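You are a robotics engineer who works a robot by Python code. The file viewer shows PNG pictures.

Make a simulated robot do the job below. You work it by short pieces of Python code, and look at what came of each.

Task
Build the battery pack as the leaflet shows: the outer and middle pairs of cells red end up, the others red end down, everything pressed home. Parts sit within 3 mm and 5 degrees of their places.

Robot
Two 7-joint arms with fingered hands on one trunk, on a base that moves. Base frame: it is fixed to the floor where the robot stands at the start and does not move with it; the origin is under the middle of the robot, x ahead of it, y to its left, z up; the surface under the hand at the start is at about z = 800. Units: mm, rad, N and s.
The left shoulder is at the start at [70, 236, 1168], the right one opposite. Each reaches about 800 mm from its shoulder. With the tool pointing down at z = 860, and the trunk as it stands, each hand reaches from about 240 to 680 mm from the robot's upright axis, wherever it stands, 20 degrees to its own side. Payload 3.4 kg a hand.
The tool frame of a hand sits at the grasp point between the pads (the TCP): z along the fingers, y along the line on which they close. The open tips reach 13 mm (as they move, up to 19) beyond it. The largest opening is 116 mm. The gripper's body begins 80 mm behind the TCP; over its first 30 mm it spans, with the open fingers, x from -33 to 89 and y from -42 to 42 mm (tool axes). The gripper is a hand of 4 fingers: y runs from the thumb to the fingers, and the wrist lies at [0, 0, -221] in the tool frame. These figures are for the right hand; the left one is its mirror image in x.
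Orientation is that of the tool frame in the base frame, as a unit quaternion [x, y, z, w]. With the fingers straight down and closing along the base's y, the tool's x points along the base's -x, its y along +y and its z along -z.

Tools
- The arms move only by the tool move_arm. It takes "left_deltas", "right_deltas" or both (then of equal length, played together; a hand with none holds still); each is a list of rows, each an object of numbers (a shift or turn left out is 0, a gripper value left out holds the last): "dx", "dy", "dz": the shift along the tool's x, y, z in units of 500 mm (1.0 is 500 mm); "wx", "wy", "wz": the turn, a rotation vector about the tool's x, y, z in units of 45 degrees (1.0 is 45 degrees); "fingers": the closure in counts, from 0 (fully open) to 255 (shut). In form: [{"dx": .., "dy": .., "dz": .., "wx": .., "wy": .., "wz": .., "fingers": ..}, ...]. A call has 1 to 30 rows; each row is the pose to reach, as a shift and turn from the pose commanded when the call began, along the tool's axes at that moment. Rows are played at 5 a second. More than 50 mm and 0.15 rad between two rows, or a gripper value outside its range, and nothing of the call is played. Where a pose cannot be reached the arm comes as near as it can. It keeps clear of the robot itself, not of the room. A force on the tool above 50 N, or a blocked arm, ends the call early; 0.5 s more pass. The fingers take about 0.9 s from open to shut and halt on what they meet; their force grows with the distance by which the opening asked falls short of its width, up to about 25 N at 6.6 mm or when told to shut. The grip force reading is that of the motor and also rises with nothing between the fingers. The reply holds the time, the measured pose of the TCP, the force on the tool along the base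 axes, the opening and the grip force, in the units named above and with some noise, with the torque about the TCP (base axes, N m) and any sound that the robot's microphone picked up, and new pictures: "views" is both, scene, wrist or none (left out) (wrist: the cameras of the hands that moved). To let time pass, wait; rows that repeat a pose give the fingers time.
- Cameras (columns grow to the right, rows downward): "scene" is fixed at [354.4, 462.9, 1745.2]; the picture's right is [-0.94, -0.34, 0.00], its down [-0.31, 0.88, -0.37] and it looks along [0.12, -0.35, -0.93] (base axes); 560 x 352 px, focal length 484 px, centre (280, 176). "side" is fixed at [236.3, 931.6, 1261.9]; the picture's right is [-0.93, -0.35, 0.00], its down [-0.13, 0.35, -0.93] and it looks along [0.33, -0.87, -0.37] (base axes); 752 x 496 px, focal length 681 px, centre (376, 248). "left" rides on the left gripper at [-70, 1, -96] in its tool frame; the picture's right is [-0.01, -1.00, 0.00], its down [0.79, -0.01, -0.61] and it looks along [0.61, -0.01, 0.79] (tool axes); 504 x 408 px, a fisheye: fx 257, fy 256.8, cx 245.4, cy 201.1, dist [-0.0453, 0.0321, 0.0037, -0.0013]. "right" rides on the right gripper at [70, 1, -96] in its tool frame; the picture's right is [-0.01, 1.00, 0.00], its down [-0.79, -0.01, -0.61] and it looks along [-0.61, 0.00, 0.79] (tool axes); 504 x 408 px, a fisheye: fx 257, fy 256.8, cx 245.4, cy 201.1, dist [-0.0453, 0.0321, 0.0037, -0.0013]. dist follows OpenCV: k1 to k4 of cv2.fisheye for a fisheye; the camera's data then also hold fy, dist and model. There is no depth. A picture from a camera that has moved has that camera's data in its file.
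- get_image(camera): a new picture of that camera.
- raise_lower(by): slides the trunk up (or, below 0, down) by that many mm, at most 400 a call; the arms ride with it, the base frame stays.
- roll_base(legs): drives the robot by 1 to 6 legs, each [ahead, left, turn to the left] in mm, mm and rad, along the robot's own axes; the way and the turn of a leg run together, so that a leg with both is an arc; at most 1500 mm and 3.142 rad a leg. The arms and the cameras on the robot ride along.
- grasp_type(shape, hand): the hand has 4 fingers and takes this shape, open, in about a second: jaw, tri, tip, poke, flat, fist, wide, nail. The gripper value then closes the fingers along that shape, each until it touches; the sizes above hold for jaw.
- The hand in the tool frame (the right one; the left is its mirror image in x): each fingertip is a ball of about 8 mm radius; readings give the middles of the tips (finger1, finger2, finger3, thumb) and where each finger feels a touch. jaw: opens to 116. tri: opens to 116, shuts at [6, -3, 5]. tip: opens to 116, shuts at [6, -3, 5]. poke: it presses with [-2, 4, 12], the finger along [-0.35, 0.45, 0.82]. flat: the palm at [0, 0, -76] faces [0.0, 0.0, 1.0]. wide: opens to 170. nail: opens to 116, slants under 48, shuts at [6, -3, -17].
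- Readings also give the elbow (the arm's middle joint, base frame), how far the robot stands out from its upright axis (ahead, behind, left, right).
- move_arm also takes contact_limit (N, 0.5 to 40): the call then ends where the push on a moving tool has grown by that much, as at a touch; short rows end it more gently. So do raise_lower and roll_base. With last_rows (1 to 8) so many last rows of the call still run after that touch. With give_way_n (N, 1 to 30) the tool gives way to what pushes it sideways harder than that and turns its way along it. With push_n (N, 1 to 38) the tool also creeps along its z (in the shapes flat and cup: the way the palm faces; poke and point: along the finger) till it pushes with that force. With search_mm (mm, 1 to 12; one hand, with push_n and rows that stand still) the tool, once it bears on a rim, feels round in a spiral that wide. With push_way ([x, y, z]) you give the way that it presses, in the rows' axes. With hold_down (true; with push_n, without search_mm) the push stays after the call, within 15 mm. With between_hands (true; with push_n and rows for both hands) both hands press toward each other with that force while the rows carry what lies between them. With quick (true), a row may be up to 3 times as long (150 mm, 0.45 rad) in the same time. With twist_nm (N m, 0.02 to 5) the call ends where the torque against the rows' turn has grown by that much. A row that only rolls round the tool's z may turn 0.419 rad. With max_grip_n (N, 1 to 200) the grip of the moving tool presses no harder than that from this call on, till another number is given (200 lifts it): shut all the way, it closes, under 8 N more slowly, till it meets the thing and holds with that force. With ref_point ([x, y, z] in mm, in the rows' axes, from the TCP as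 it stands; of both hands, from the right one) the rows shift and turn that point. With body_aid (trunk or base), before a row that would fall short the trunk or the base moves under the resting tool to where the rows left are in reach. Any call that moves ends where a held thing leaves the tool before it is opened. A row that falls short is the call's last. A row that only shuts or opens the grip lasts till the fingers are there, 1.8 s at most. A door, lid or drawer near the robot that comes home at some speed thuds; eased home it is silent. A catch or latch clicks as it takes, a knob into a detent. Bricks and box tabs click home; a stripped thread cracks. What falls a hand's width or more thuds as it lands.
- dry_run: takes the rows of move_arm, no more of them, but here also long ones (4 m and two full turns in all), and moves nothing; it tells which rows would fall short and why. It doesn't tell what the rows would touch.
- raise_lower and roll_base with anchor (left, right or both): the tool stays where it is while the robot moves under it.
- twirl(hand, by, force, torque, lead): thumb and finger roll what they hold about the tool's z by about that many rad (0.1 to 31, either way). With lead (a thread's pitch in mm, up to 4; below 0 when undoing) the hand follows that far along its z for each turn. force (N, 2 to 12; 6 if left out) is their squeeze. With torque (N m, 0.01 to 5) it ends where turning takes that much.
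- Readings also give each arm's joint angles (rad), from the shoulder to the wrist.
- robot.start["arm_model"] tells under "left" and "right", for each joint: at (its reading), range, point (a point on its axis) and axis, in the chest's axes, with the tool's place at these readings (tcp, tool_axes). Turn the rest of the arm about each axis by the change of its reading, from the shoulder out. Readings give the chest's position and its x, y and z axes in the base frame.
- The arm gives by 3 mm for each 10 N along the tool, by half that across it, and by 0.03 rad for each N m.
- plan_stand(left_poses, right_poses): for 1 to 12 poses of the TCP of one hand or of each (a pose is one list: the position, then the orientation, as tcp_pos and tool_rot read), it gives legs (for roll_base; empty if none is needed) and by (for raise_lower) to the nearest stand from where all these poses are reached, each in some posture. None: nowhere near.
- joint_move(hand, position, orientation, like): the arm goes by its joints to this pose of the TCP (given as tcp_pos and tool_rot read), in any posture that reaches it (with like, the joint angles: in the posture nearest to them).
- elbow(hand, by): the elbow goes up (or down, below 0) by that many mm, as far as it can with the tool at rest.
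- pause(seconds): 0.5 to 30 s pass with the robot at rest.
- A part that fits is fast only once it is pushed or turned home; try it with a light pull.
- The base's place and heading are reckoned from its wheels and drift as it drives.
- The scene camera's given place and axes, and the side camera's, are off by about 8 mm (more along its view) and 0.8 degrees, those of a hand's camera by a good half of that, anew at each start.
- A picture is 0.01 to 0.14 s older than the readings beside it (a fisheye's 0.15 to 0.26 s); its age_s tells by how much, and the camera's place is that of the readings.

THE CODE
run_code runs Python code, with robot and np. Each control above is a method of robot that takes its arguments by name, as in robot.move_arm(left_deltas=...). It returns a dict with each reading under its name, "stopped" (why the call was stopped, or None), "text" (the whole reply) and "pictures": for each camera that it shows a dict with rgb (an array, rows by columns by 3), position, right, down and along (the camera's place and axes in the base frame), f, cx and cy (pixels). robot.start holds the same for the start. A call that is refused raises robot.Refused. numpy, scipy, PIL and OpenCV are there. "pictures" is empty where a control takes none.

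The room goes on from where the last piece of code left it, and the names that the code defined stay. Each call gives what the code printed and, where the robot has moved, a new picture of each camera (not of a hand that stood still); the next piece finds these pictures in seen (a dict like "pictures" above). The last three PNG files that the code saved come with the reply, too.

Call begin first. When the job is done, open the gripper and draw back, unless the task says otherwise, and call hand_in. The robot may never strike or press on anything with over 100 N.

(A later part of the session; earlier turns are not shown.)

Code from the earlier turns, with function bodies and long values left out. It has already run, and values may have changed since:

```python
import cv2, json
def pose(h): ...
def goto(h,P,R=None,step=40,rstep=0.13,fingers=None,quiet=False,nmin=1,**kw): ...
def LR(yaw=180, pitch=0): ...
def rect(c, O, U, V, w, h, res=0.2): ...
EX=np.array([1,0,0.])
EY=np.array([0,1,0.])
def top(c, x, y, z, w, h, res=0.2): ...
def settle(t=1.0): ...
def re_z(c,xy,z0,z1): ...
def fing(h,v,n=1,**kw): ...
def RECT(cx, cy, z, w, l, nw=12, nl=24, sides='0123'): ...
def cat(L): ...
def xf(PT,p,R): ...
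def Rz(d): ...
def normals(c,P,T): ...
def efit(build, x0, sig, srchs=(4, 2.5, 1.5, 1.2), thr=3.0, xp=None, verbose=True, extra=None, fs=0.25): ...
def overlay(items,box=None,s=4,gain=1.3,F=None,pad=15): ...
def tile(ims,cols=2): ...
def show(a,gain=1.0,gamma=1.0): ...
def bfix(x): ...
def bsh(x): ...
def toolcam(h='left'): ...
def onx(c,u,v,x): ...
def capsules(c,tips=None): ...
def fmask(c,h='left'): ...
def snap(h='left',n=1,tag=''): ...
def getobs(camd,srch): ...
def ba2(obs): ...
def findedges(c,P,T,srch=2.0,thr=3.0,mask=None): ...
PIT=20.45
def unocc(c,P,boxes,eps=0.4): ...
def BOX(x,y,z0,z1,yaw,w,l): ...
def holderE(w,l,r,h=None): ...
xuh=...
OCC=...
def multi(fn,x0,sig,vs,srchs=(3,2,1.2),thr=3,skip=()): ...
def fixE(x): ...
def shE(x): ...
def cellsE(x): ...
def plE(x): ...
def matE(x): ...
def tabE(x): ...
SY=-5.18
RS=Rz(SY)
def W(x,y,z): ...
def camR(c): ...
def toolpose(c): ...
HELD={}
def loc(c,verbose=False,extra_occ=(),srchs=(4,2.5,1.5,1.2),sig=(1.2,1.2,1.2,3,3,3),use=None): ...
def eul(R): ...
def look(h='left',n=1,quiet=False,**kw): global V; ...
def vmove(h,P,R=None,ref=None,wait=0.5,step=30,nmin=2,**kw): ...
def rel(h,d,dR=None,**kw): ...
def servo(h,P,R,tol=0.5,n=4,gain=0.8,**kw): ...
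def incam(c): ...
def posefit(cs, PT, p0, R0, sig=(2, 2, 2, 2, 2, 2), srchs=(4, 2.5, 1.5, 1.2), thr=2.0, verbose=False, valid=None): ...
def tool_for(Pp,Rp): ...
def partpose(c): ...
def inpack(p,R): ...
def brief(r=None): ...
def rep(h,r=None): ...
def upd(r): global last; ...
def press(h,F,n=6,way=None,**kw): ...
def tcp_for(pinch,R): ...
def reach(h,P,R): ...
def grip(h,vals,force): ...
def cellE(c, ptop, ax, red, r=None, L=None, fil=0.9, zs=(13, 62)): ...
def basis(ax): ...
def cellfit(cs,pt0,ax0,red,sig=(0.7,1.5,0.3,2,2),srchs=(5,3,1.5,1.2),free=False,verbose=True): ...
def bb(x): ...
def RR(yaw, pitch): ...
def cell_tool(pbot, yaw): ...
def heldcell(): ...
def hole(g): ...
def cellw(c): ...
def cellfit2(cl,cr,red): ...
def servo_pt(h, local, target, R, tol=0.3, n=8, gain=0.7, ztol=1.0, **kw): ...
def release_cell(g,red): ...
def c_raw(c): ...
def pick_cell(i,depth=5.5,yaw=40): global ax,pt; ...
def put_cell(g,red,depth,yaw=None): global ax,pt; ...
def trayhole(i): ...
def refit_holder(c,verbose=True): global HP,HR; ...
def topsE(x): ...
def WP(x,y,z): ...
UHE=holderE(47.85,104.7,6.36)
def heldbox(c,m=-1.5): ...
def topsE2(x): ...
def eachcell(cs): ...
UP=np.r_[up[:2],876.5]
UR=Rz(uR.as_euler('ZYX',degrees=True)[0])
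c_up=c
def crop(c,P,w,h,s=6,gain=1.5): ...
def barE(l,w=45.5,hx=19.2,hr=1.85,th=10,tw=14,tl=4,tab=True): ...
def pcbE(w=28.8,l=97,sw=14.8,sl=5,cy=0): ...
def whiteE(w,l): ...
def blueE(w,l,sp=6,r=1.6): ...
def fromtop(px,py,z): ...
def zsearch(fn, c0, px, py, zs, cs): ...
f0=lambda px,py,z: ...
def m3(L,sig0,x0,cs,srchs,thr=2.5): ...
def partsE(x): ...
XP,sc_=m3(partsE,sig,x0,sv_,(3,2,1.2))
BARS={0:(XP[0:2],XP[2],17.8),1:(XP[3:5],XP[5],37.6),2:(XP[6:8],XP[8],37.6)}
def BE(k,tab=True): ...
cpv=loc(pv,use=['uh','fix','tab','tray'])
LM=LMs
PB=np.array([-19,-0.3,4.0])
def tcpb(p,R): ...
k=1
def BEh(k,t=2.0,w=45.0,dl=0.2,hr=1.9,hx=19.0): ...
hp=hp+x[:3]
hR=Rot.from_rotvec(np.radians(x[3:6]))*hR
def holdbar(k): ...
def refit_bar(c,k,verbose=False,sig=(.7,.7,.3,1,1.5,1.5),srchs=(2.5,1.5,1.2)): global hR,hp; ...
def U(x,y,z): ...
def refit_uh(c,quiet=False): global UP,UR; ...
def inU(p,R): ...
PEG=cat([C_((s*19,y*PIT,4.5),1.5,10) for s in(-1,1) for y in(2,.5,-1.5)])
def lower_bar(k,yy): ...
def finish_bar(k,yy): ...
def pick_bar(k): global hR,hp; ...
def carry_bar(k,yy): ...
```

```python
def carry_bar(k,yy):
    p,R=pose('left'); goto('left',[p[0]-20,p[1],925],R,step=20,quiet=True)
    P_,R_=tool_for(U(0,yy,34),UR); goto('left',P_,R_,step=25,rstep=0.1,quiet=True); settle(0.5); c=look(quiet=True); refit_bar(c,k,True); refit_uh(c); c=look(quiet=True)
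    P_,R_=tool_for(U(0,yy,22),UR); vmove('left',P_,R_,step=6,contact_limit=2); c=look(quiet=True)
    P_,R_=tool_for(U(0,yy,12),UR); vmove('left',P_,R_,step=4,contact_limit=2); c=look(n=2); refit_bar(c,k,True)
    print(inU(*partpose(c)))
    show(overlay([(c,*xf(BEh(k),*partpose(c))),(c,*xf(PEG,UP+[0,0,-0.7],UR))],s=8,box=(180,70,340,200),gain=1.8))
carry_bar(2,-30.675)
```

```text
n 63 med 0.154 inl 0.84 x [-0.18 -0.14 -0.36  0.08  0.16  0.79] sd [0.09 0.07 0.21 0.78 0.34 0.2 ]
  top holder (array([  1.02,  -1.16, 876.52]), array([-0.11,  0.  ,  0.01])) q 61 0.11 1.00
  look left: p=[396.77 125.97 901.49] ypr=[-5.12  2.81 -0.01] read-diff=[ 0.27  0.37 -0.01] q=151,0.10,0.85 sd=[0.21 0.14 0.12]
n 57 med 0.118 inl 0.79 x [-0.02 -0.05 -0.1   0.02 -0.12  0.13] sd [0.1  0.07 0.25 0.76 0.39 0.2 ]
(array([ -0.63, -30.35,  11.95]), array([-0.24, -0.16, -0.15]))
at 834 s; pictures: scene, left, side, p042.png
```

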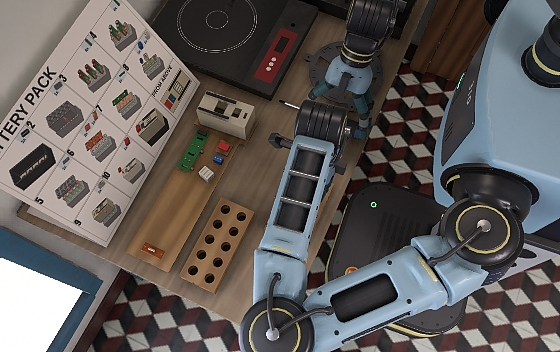

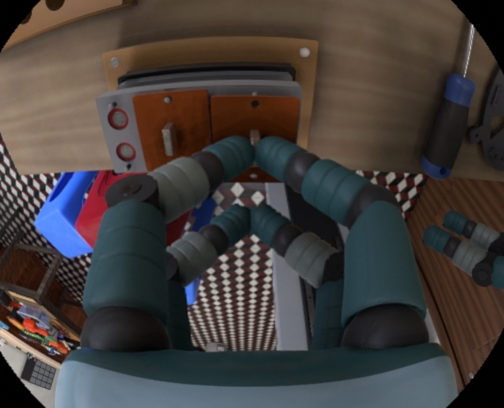

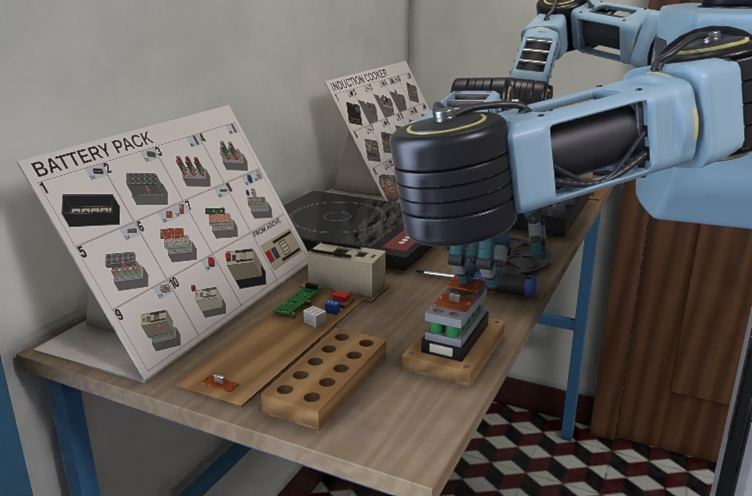

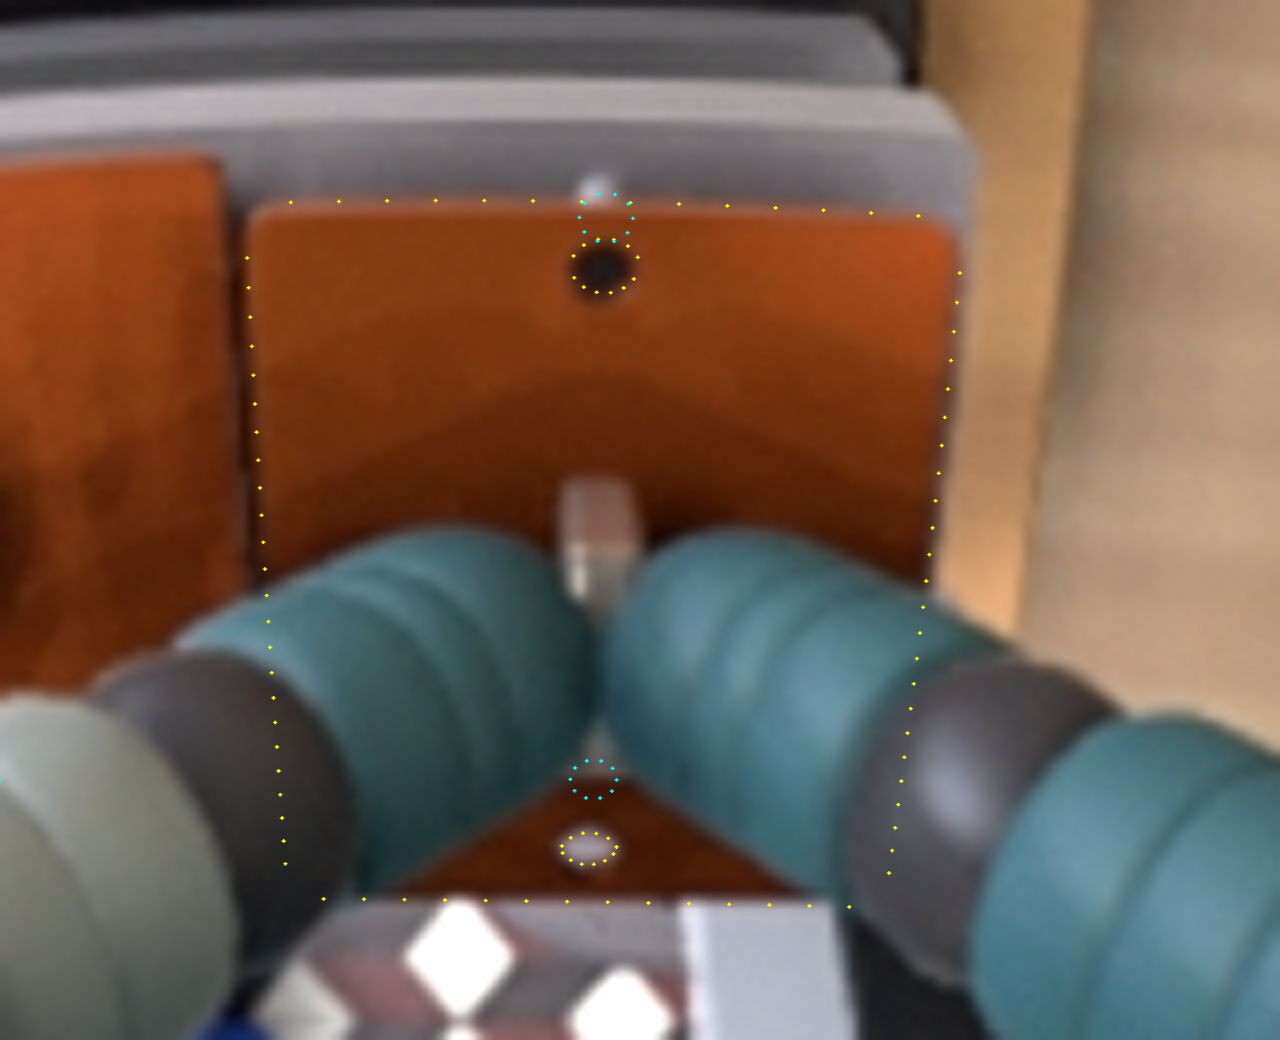

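```python
def topU(c,p,R,z,w,h,res,cx=0,cy=0): return rect(c,p+R.apply([cx,cy,z]),R.apply(-EY),R.apply(-EX),w,h,res)
rows=[]
pu,Ru_=posefit([c_up],UHE,W(0.74,-1.06,876.5),RS,srchs=(2,1.2))
for cc,p,R in[(cpv,xuh[:3],Rz(xuh[3]+180)),(c_up,pu,Ru_)]:
  for z in(0,):
    ims=[]
    for s in(1,-1):
        for y in(2,.5,-1.5):
            a=topU(cc,p,R,z,10,10,0.04,s*19,y*PIT)*1.8; a=np.clip(a,0,255).astype(np.uint8).copy()
            cv2.circle(a,(125,125),37,(255,255,0),1); 
            q=re_z(cc,(p+R.apply([s*19,y*PIT,0]))[:2],p[2]+4,p[2]); d=R.inv().apply(q-p)-[s*19,y*PIT,0]
            cv2.circle(a,(int(125-d[1]/0.04),int(125-d[0]/0.04)),37,(0,255,255),1)
            ims.append(a)
    rows.append(np.hstack(ims))
show(np.vstack(rows))
```

```text
at 834 s; pictures: p043.png
```

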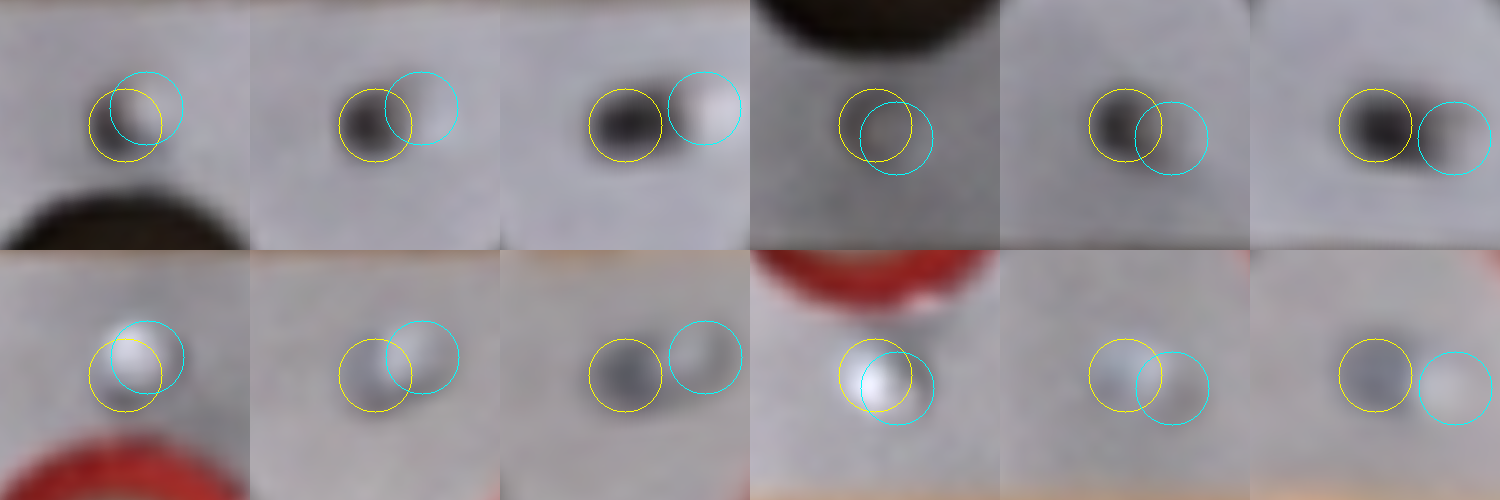

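```python
refit_uh(V); c=look(n=2); print(inU(*partpose(c)))
show(overlay(c['fit'][0],F=c['fit'][1],s=5,box=(80,20,360,200),gain=1.8))
lower_bar(2,-30.55)
```

```text
top holder (array([  1.  ,  -1.05, 876.51]), array([-0.09, -0.  ,  0.  ])) q 49 0.06 0.98
  look left: p=[396.78 126.03 901.6 ] ypr=[-5.12  2.81 -0.02] read-diff=[0.28 0.43 0.1 ] q=151,0.11,0.85 sd=[0.21 0.14 0.12]
(array([ -0.62, -30.4 ,  12.06]), array([-0.26, -0.17, -0.16]))
  servo 10 err [-0.34  0.34 -0.28] [0.15 0.19 0.25] q 147 0.11 0.85
  before (array([  0.27, -30.69,   7.26]), array([-0.11,  0.38, -0.03]))
   SOUND at 848.2
   >> heard: snap | stopped in row 10 (left hand): the force on the tool changed by as much as was asked; the commanded pose now lies on the row's line, as far along as the tool got
[848.2] left p=[398.1 126.6 891.9] F=[0.6, 1.8, 1.4] T=[-0.01, -0.05, 0.04] gap=7.0 gf=10.2 touch=4
   >> heard: snap | stopped in row 10 (left hand): the force on the tool changed by as much as was asked; the commanded pose now lies on the row's line, as far along as the tool got
[848.7] left p=[398.2 126.6 891.9] F=[0.0, 0.43, 1.71] T=[-0.03, -0.04, -0.03] gap=7.0 gf=9.8 touch=4
  after (array([ -0.2 , -30.78,   2.32]), array([ 0.24, -1.74,  0.7 ])) q 60 0.16 0.68
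at 849 s; pictures: scene, left, side, p044.png, p045.png
```

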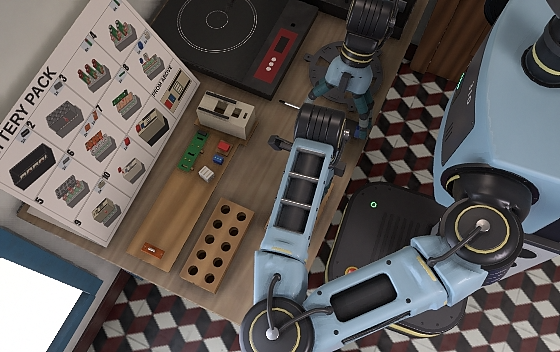

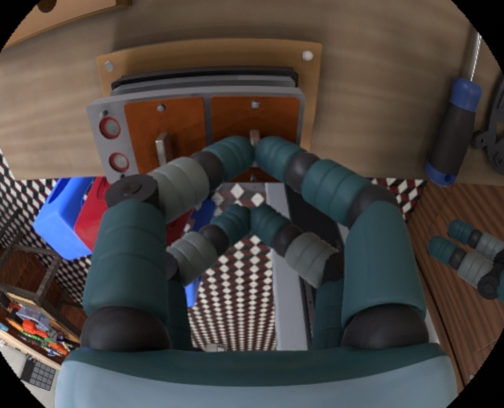

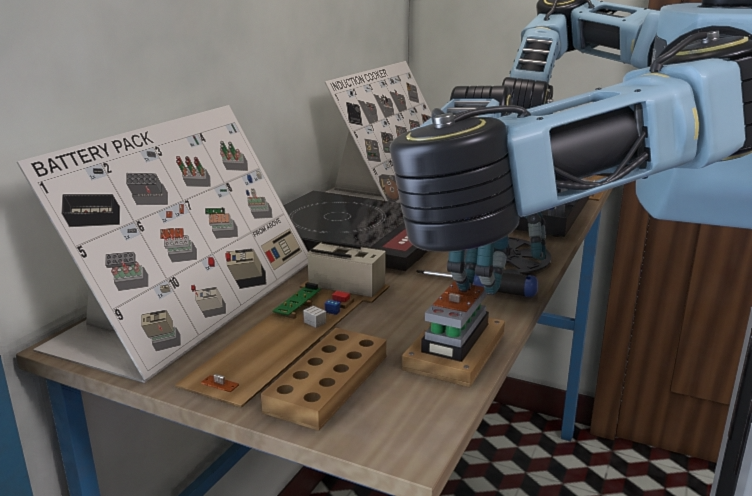

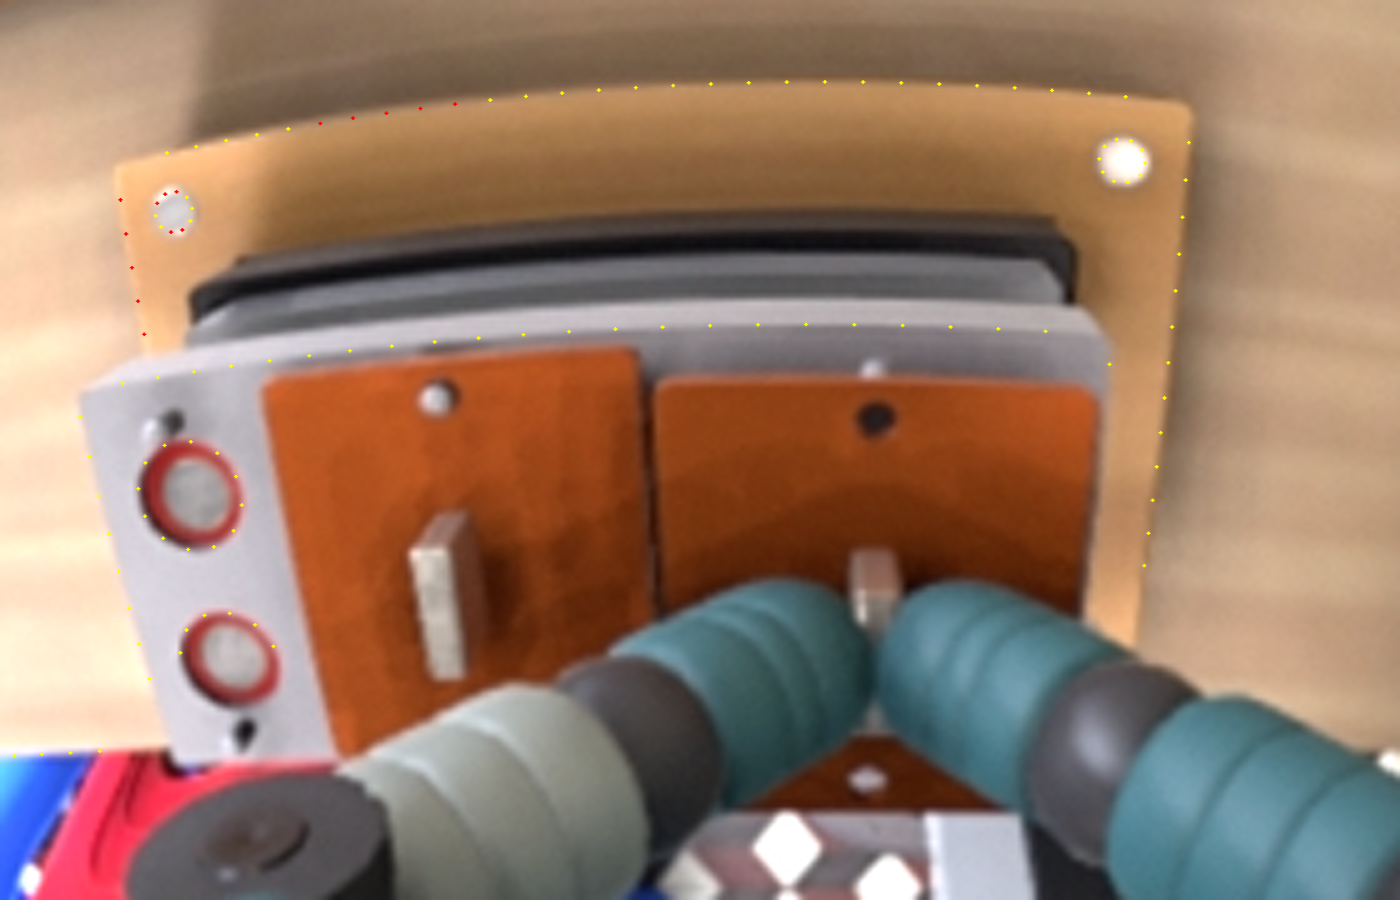

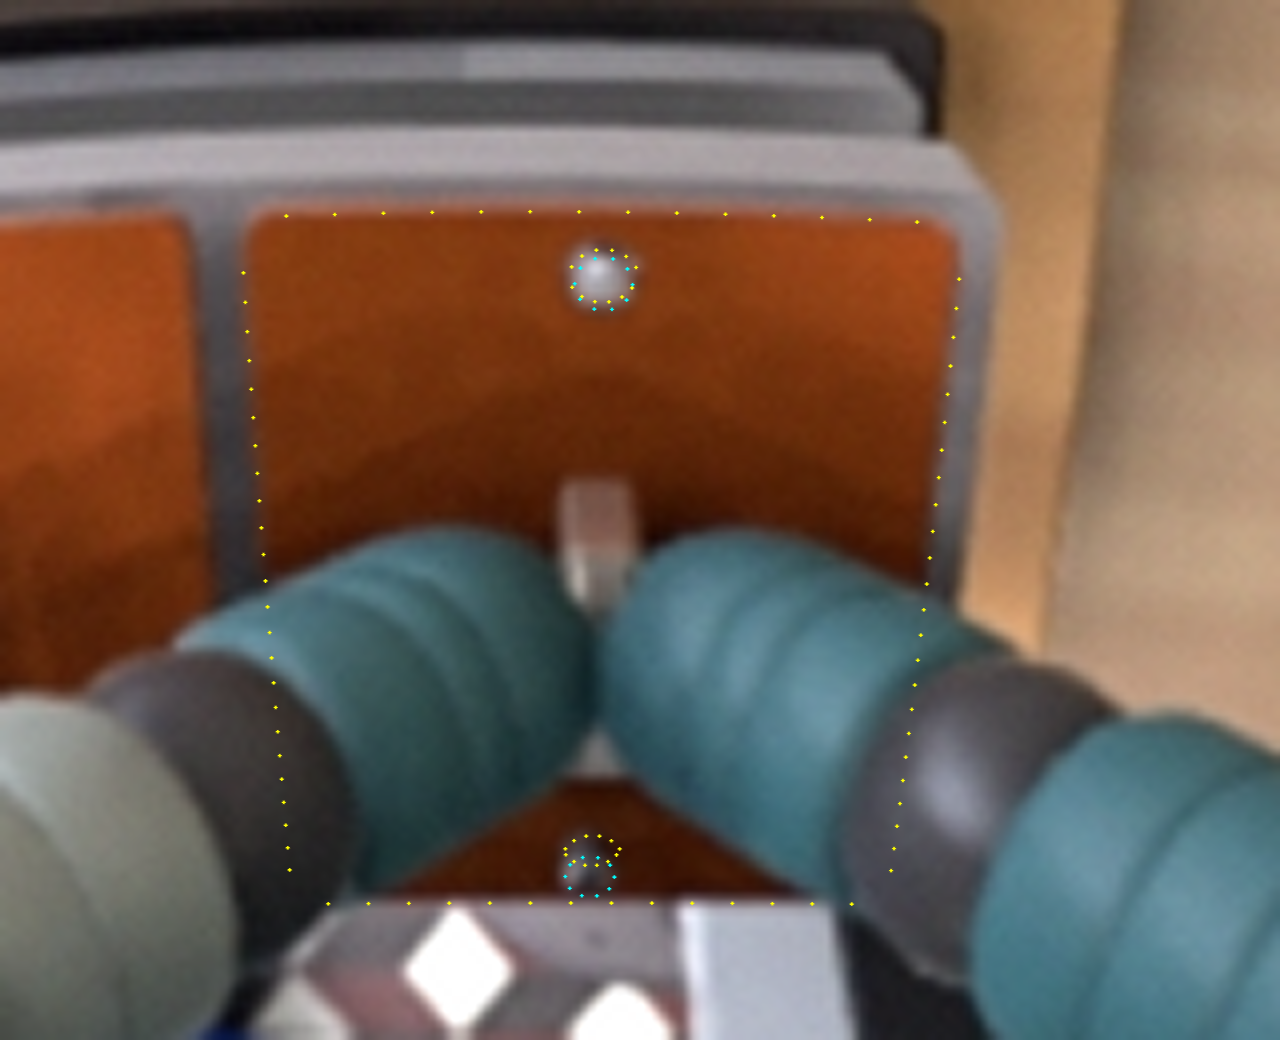

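```python
finish_bar(2,-30.675)
k=0; Rb=LR(BARS[k][1],3); bp=np.r_[BARS[k][0],806.6]
t=tcpb(bp+[0,0,60],Rb)
goto('left',[t[0]-40,t[1],925],Rb,fingers=233,quiet=True); goto('left',t,Rb,quiet=True); settle(.5); look()
vmove('left',tcpb(bp+[0,0,24],Rb),Rb,step=10); look(quiet=True)
e=servo_pt('left',PB,bp+[0,0,22],Rb,tol=0.6,n=5); assert np.linalg.norm(e)<2.5 and V['q'][2]>0.65
r=vmove('left',tcpb(bp+[0,0,12],Rb),Rb,step=2,contact_limit=3); look(quiet=True)
servo_pt('left',PB,bp+[0,0,10.3],Rb,tol=0.5,n=5,ztol=0.6,contact_limit=3); rep('left')
LM.pop('bar0')
r=upd(robot.move_arm(left_deltas=[{'fingers':v} for v in(240,246,251,255,255,255,255,255)],max_grip_n=10,push_n=2)); rep('left'); print(r['left_fingertips'])
c=look()
hp=c['Rt'].inv().apply(bp-c['p']); hR=c['Rt'].inv()*Rz(BARS[k][1]); print(hp)
refit_bar(c,k,sig=(1,1,.3,1,1,2),srchs=(4,2.5,1.2))
rel('left',[0,0,12],step=4); c=look(quiet=True); refit_bar(c,k,True,srchs=(4,2.5,1.2))
print('  held',hp,partpose(c)[0],partpose(c)[1].as_euler('ZYX',degrees=True))
show(overlay(efit.last[0],F=efit.last[1],s=6,box=(180,70,330,210),gain=1.6))
```

```text
[851.5] left p=[397.9 125.  891.1] F=[-0.39, 0.03, 11.61] T=[-0.12, -0.29, -0.02] gap=8.9 gf=0.1 touch=4
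  top holder (array([  1.19,  -0.75, 876.53]), array([0.2 , 0.  , 0.01])) q 61 0.11 1.00
  bar 2 (array([  0.01, -30.63,   3.1 ]), array([ 0.01, -1.31, -0.88])) q 96 0.12 0.92
  look left: p=[646.43 340.5  869.65] ypr=[-4.65  2.91  0.35] read-diff=[-0.07 -1.9   0.25] q=314,0.22,0.76 sd=[0.15 0.16 0.13]
  servo 1 err [ 0.06  0.26 -0.37] [0.08 0.03 0.05] q 234 0.16 0.78
  servo 3 err [-0.32 -0.17  0.11] [ 0.13 -0.01  0.01] q 212 0.17 0.83
[869.0] left p=[647.  340.5 821.2] F=[-0.29, -0.12, -0.22] T=[-0.01, 0.0, -0.02] gap=9.3 gf=0.1 touch=0
[871.6] left p=[646.7 340.7 820.9] F=[0.29, -0.06, 1.71] T=[-0.03, -0.05, 0.02] gap=5.1 gf=9.6 touch=4
[[-19.4, 6.8, 2.5], [18.8, 6.5, 3.3], [18.8, -5.4, 3.4], [-19.7, -7.3, 2.5]]
  look left: p=[646.75 340.02 820.32] ypr=[-4.94  2.97 -0.13] read-diff=[ 0.05 -0.68 -0.58] q=165,0.19,0.78 sd=[0.23 0.21 0.11]
[-19.5   -0.05  12.73]
n 53 med 0.164 inl 0.79 x [-0.12  0.04  0.2  -0.02 -0.99  0.1 ] sd [0.12 0.07 0.27 0.84 0.39 0.22]
  held [-19.56   0.02  13.03] [665.85 339.6  816.85] [-5.06 -0.67  0.02]
at 873 s; pictures: scene, left, side, p046.png, p047.png
```

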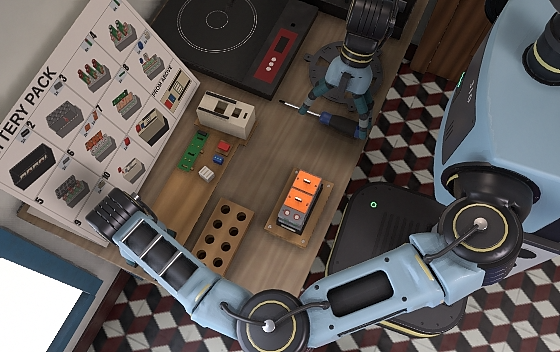

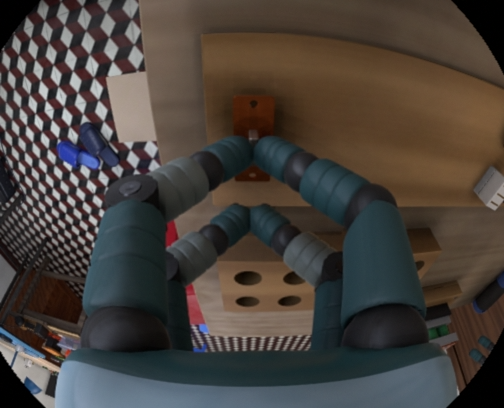

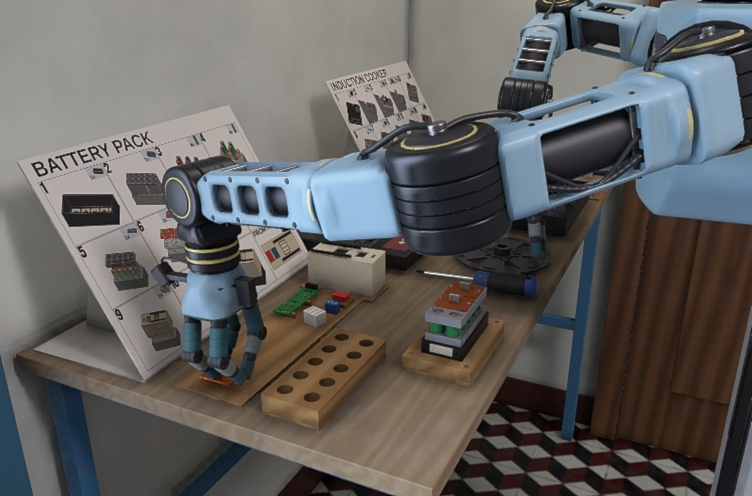

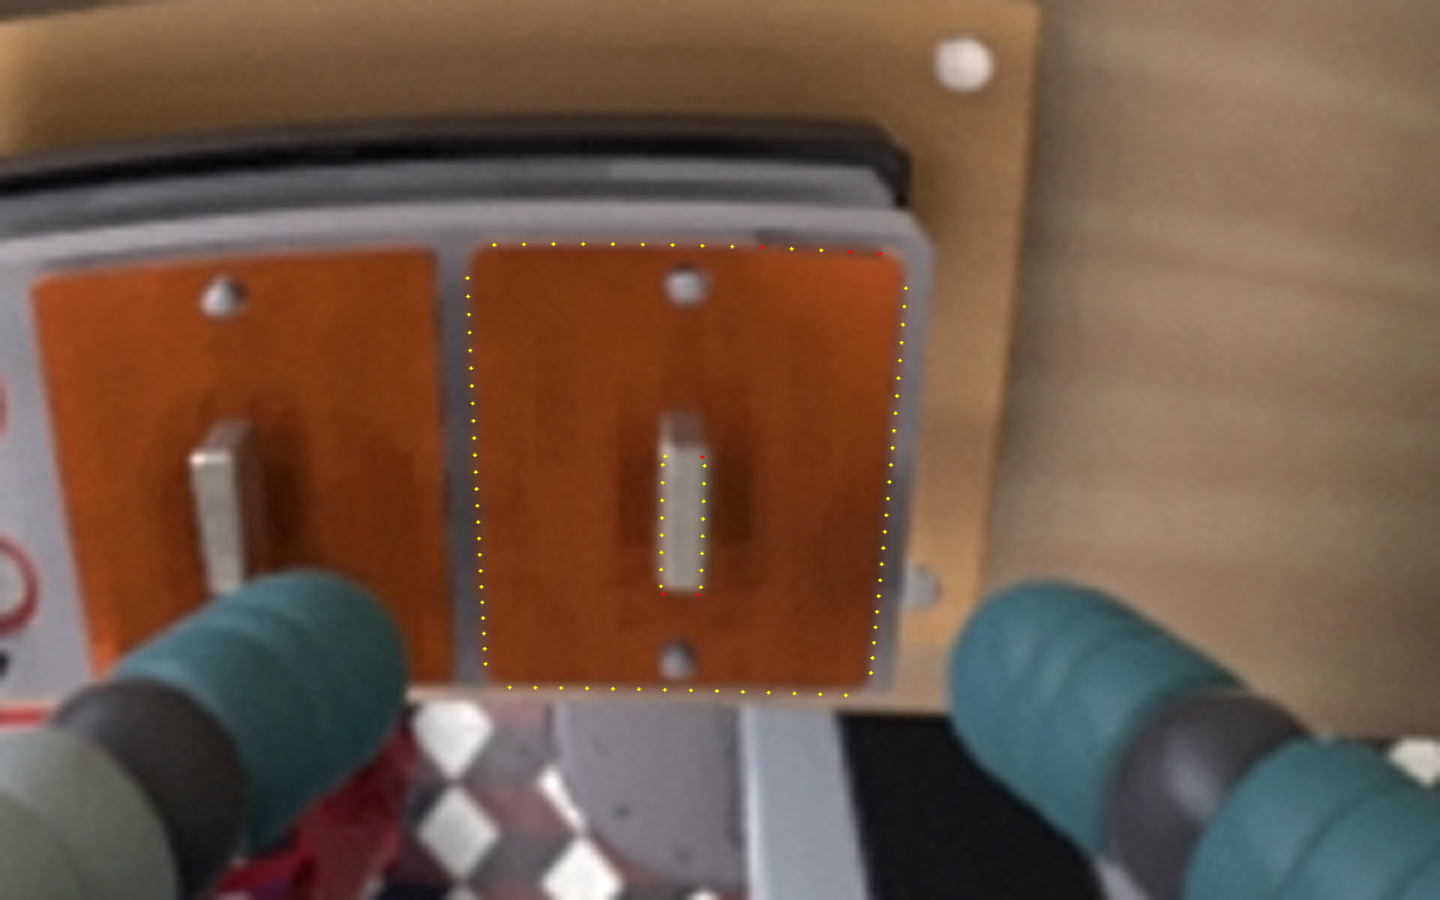

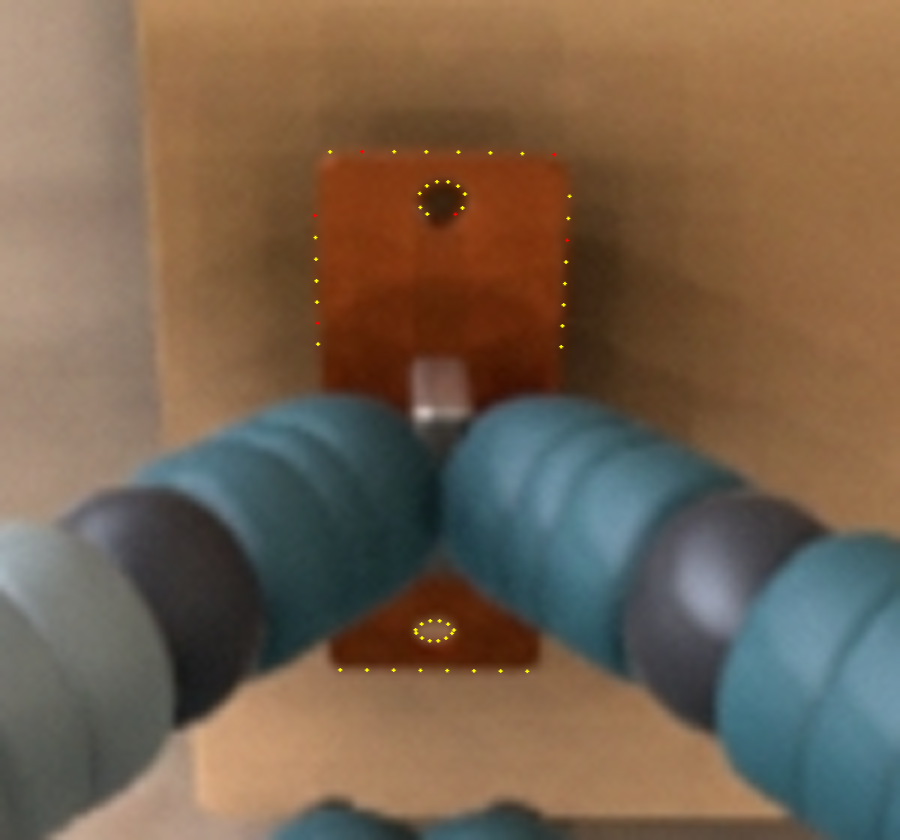

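```python
P_,R_=tool_for(U(0,40.9,34),UR); ok=reach('left',P_,R_); print(ok)
if ok!='ok':
    upd(robot.raise_lower(by=50)); print(reach('left',P_,R_))
carry_bar(0,40.9)
refit_uh(V); c=look(n=2); print(inU(*partpose(c)))
lower_bar(0,40.9)
```

```text
ok
n 52 med 0.256 inl 0.65 x [-0.11 -0.12  0.16 -0.08  0.1   0.15] sd [0.12 0.09 0.28 0.85 0.43 0.28]
  top holder (array([  1.11,  -0.91, 876.5 ]), array([0.21, 0.  , 0.  ])) q 31 0.07 1.00
  look left: p=[403.46 195.57 903.96] ypr=[-5.02  3.83 -0.18] read-diff=[0.16 0.07 0.26] q=128,0.10,0.86 sd=[0.23 0.16 0.17]
n 49 med 0.188 inl 0.67 x [-0.02  0.04  0.01 -0.08 -0.02 -0.06] sd [0.12 0.08 0.27 0.84 0.42 0.25]
(array([-0.66, 39.93, 12.97]), array([-0.19,  0.18,  0.1 ]))
  top holder (array([  1.09,  -0.2 , 876.5 ]), array([ 0.25, -0.  ,  0.  ])) q 27 0.06 1.00
  look left: p=[403.43 195.33 904.09] ypr=[-5.01  3.82 -0.12] read-diff=[ 0.13 -0.17  0.39] q=131,0.10,0.89 sd=[0.2  0.15 0.14]
(array([-0.62, 38.99, 13.1 ]), array([-0.22,  0.17,  0.16]))
  servo 5 err [ 0.04  0.12 -0.49] [-0.21 -0.13  0.22] q 130 0.09 0.91
  before (array([-0.21, 40.87,  7.55]), array([-0.39,  0.03,  0.52]))
   SOUND at 889.8
   >> heard: snap | stopped in row 10 (left hand): the force on the tool changed by as much as was asked; the commanded pose now lies on the row's line, as far along as the tool got
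[889.8] left p=[404.9 195.8 893.1] F=[0.4, 0.7, 2.8] T=[-0.02, -0.03, 0.02] gap=4.7 gf=10.3 touch=4
   >> heard: snap | stopped in row 10 (left hand): the force on the tool changed by as much as was asked; the commanded pose now lies on the row's line, as far along as the tool got
[890.3] left p=[404.8 195.8 893.2] F=[-0.61, 0.07, 2.08] T=[-0.02, -0.03, -0.01] gap=4.7 gf=10.1 touch=4
  after (array([-0.38, 39.93,  1.7 ]), array([-0.12, -0.86,  0.85])) q 47 0.15 0.83
at 890 s; pictures: scene, left, side, p048.png, p049.png
```

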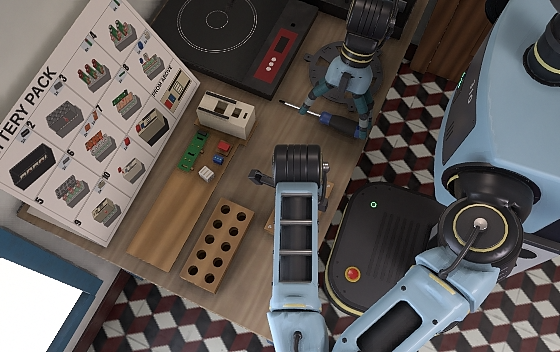

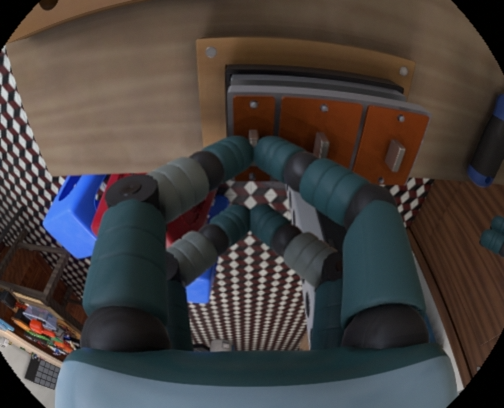

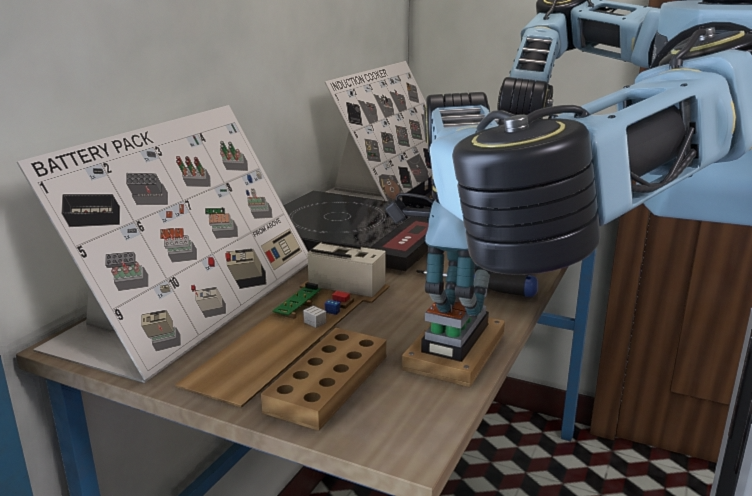

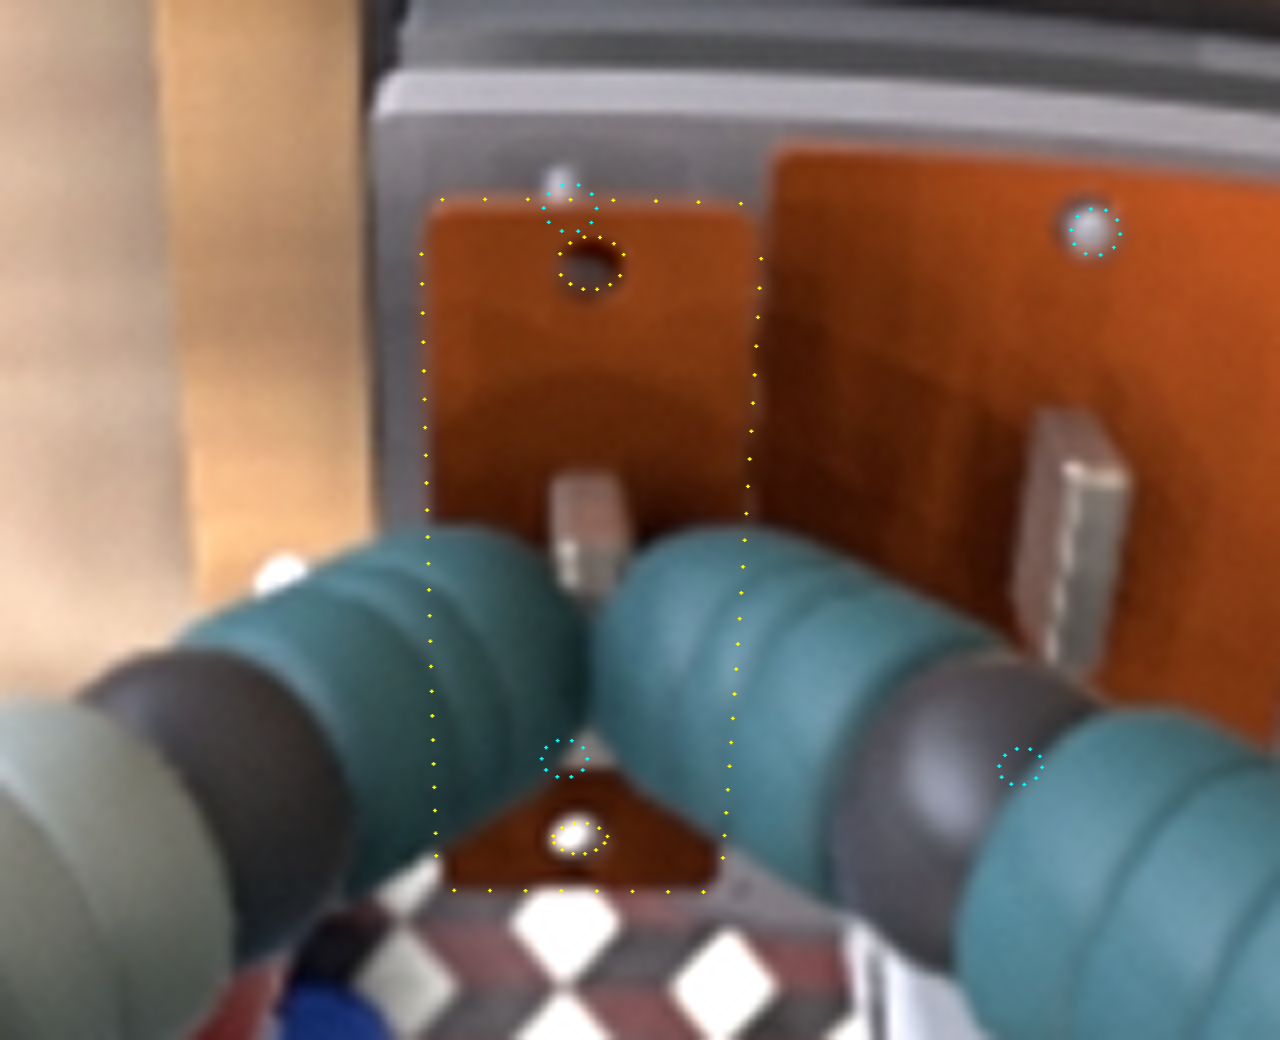

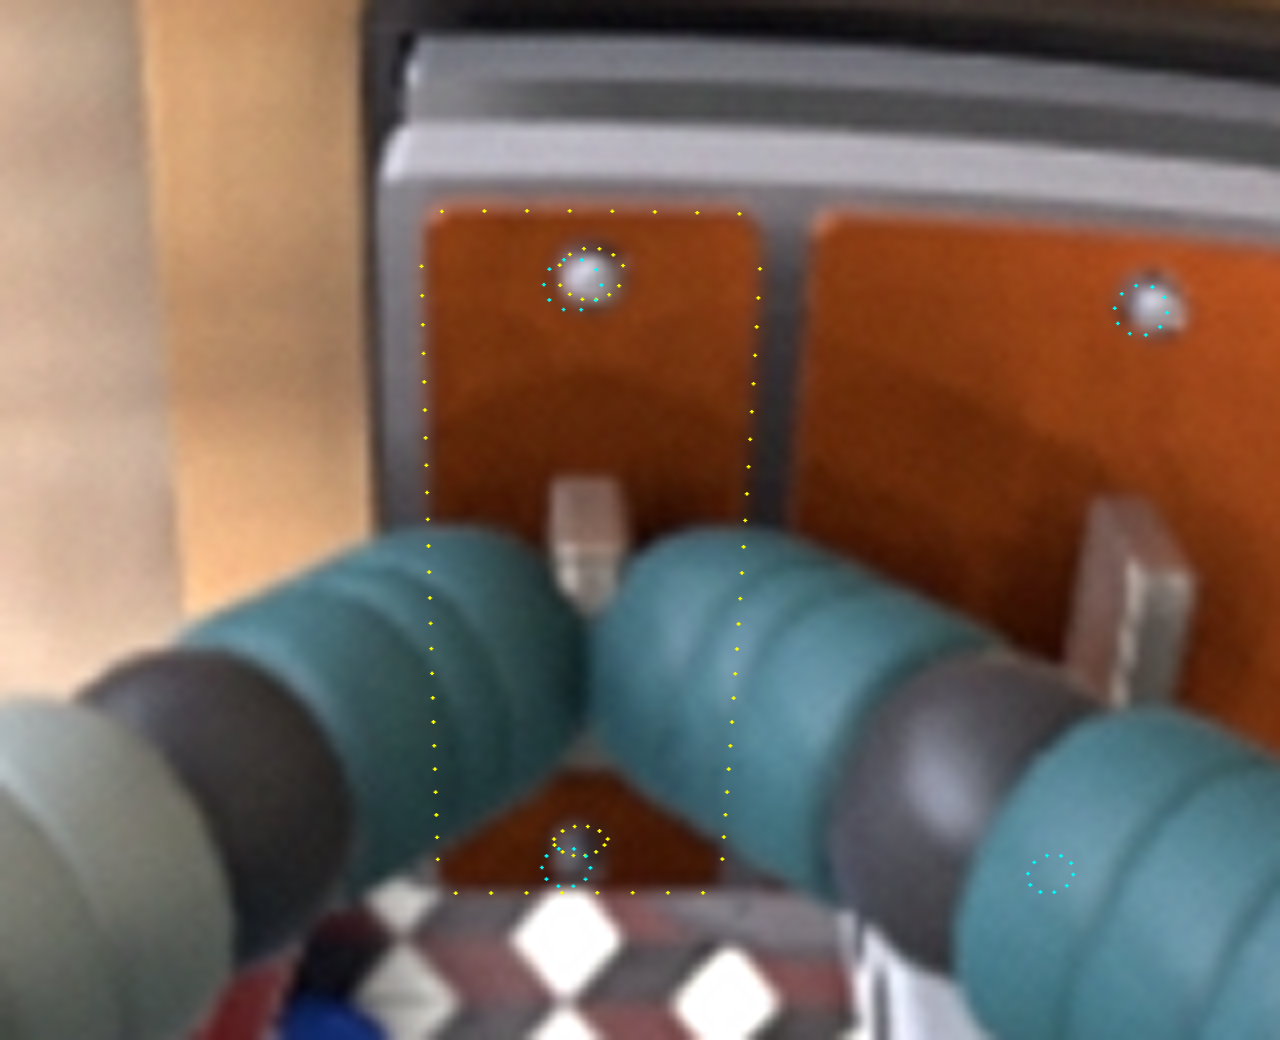

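```python
press('left',12,6)
upd(robot.move_arm(left_deltas=[{'fingers':v} for v in(240,233,233,233)])); HELD.pop('left')
rel('left',[0,0,12],step=4,wait=0); rel('left',[0,0,22],step=11); fing('left',60,3)
OCC['pb0']=BOX(*U(0,40.9,0)[:2],876,878.8,SY,45,17.8)
FIXED=lambda:[n for n in LM if n[:3] in('fix','tab','tra','mat')]
pk=[]
for P_,yaw,pit in [([415,155,935],-5,0),([420,150,925],85,0),([425,135,925],45,-5)]:
    goto('left',P_,LR(yaw,pit),quiet=True); settle(.7); pk.append(look(n=2,use=FIXED()))
BY={0:40.9,1:10.225,2:-30.675}
def packE(x):
    L=[RECT(0,0,0,47.85,104.7,10,22)]
    for k,y in BY.items():
        L+=[RECT(0,y,x[4],44.8,BARS[k][2],14,10 if k else 5),RECT(0,y,x[5],x[6],x[7],6,2)]
    return xf(cat(L),x[:3],Rz(x[3]))
xp=efit(lambda x:[(c,*packE(x)) for c in pk],[*UP,SY,2.3,12.2,13.4,3.6],[1.5,1.5,.1,1,1,1,.5,.5],(2.5,1.5,1.2),2); print(inpack(xp[:3],Rz(xp[3])))
L,F=efit.last; show(tile([overlay([L[i]],F=[F[i]],s=5) for i in range(3)],3))
show(top(sc_[5],675,110,812,130,70,0.1),1.5)
```

```text
[891.8] left p=[405.5 195.5 891.9] F=[-0.41, 0.52, 9.01] T=[-0.06, -0.23, -0.02] gap=4.8 gf=9.9 touch=4
  look left: p=[415.46 153.95 934.3 ] ypr=[-4.97 -0.06  0.04] read-diff=[-0.14  0.15 -0.1 ] q=199,0.10,0.84 sd=[0.31 0.33 0.18]
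  look left: p=[419.98 151.68 925.18] ypr=[84.96 -0.09  0.03] read-diff=[-0.02  0.78 -0.82] q=260,0.11,0.90 sd=[0.21 0.27 0.16]
  look left: p=[425.44 135.11 923.14] ypr=[45.14 -4.88 -0.08] read-diff=[ 1.24  0.11 -0.26] q=140,0.07,0.90 sd=[0.32 0.38 0.18]
n 699 med 0.282 inl 0.63 x [419.04 153.51 876.54  -5.8    2.05  11.63  13.55   3.5 ] sd [0.03 0.02 0.08 0.05 0.11 0.15 0.15 0.08]
(array([  0.85,  -1.41, 876.54]), array([-0.62,  0.  ,  0.  ]))
at 906 s; pictures: scene, left, side, p050.png, p051.png
```

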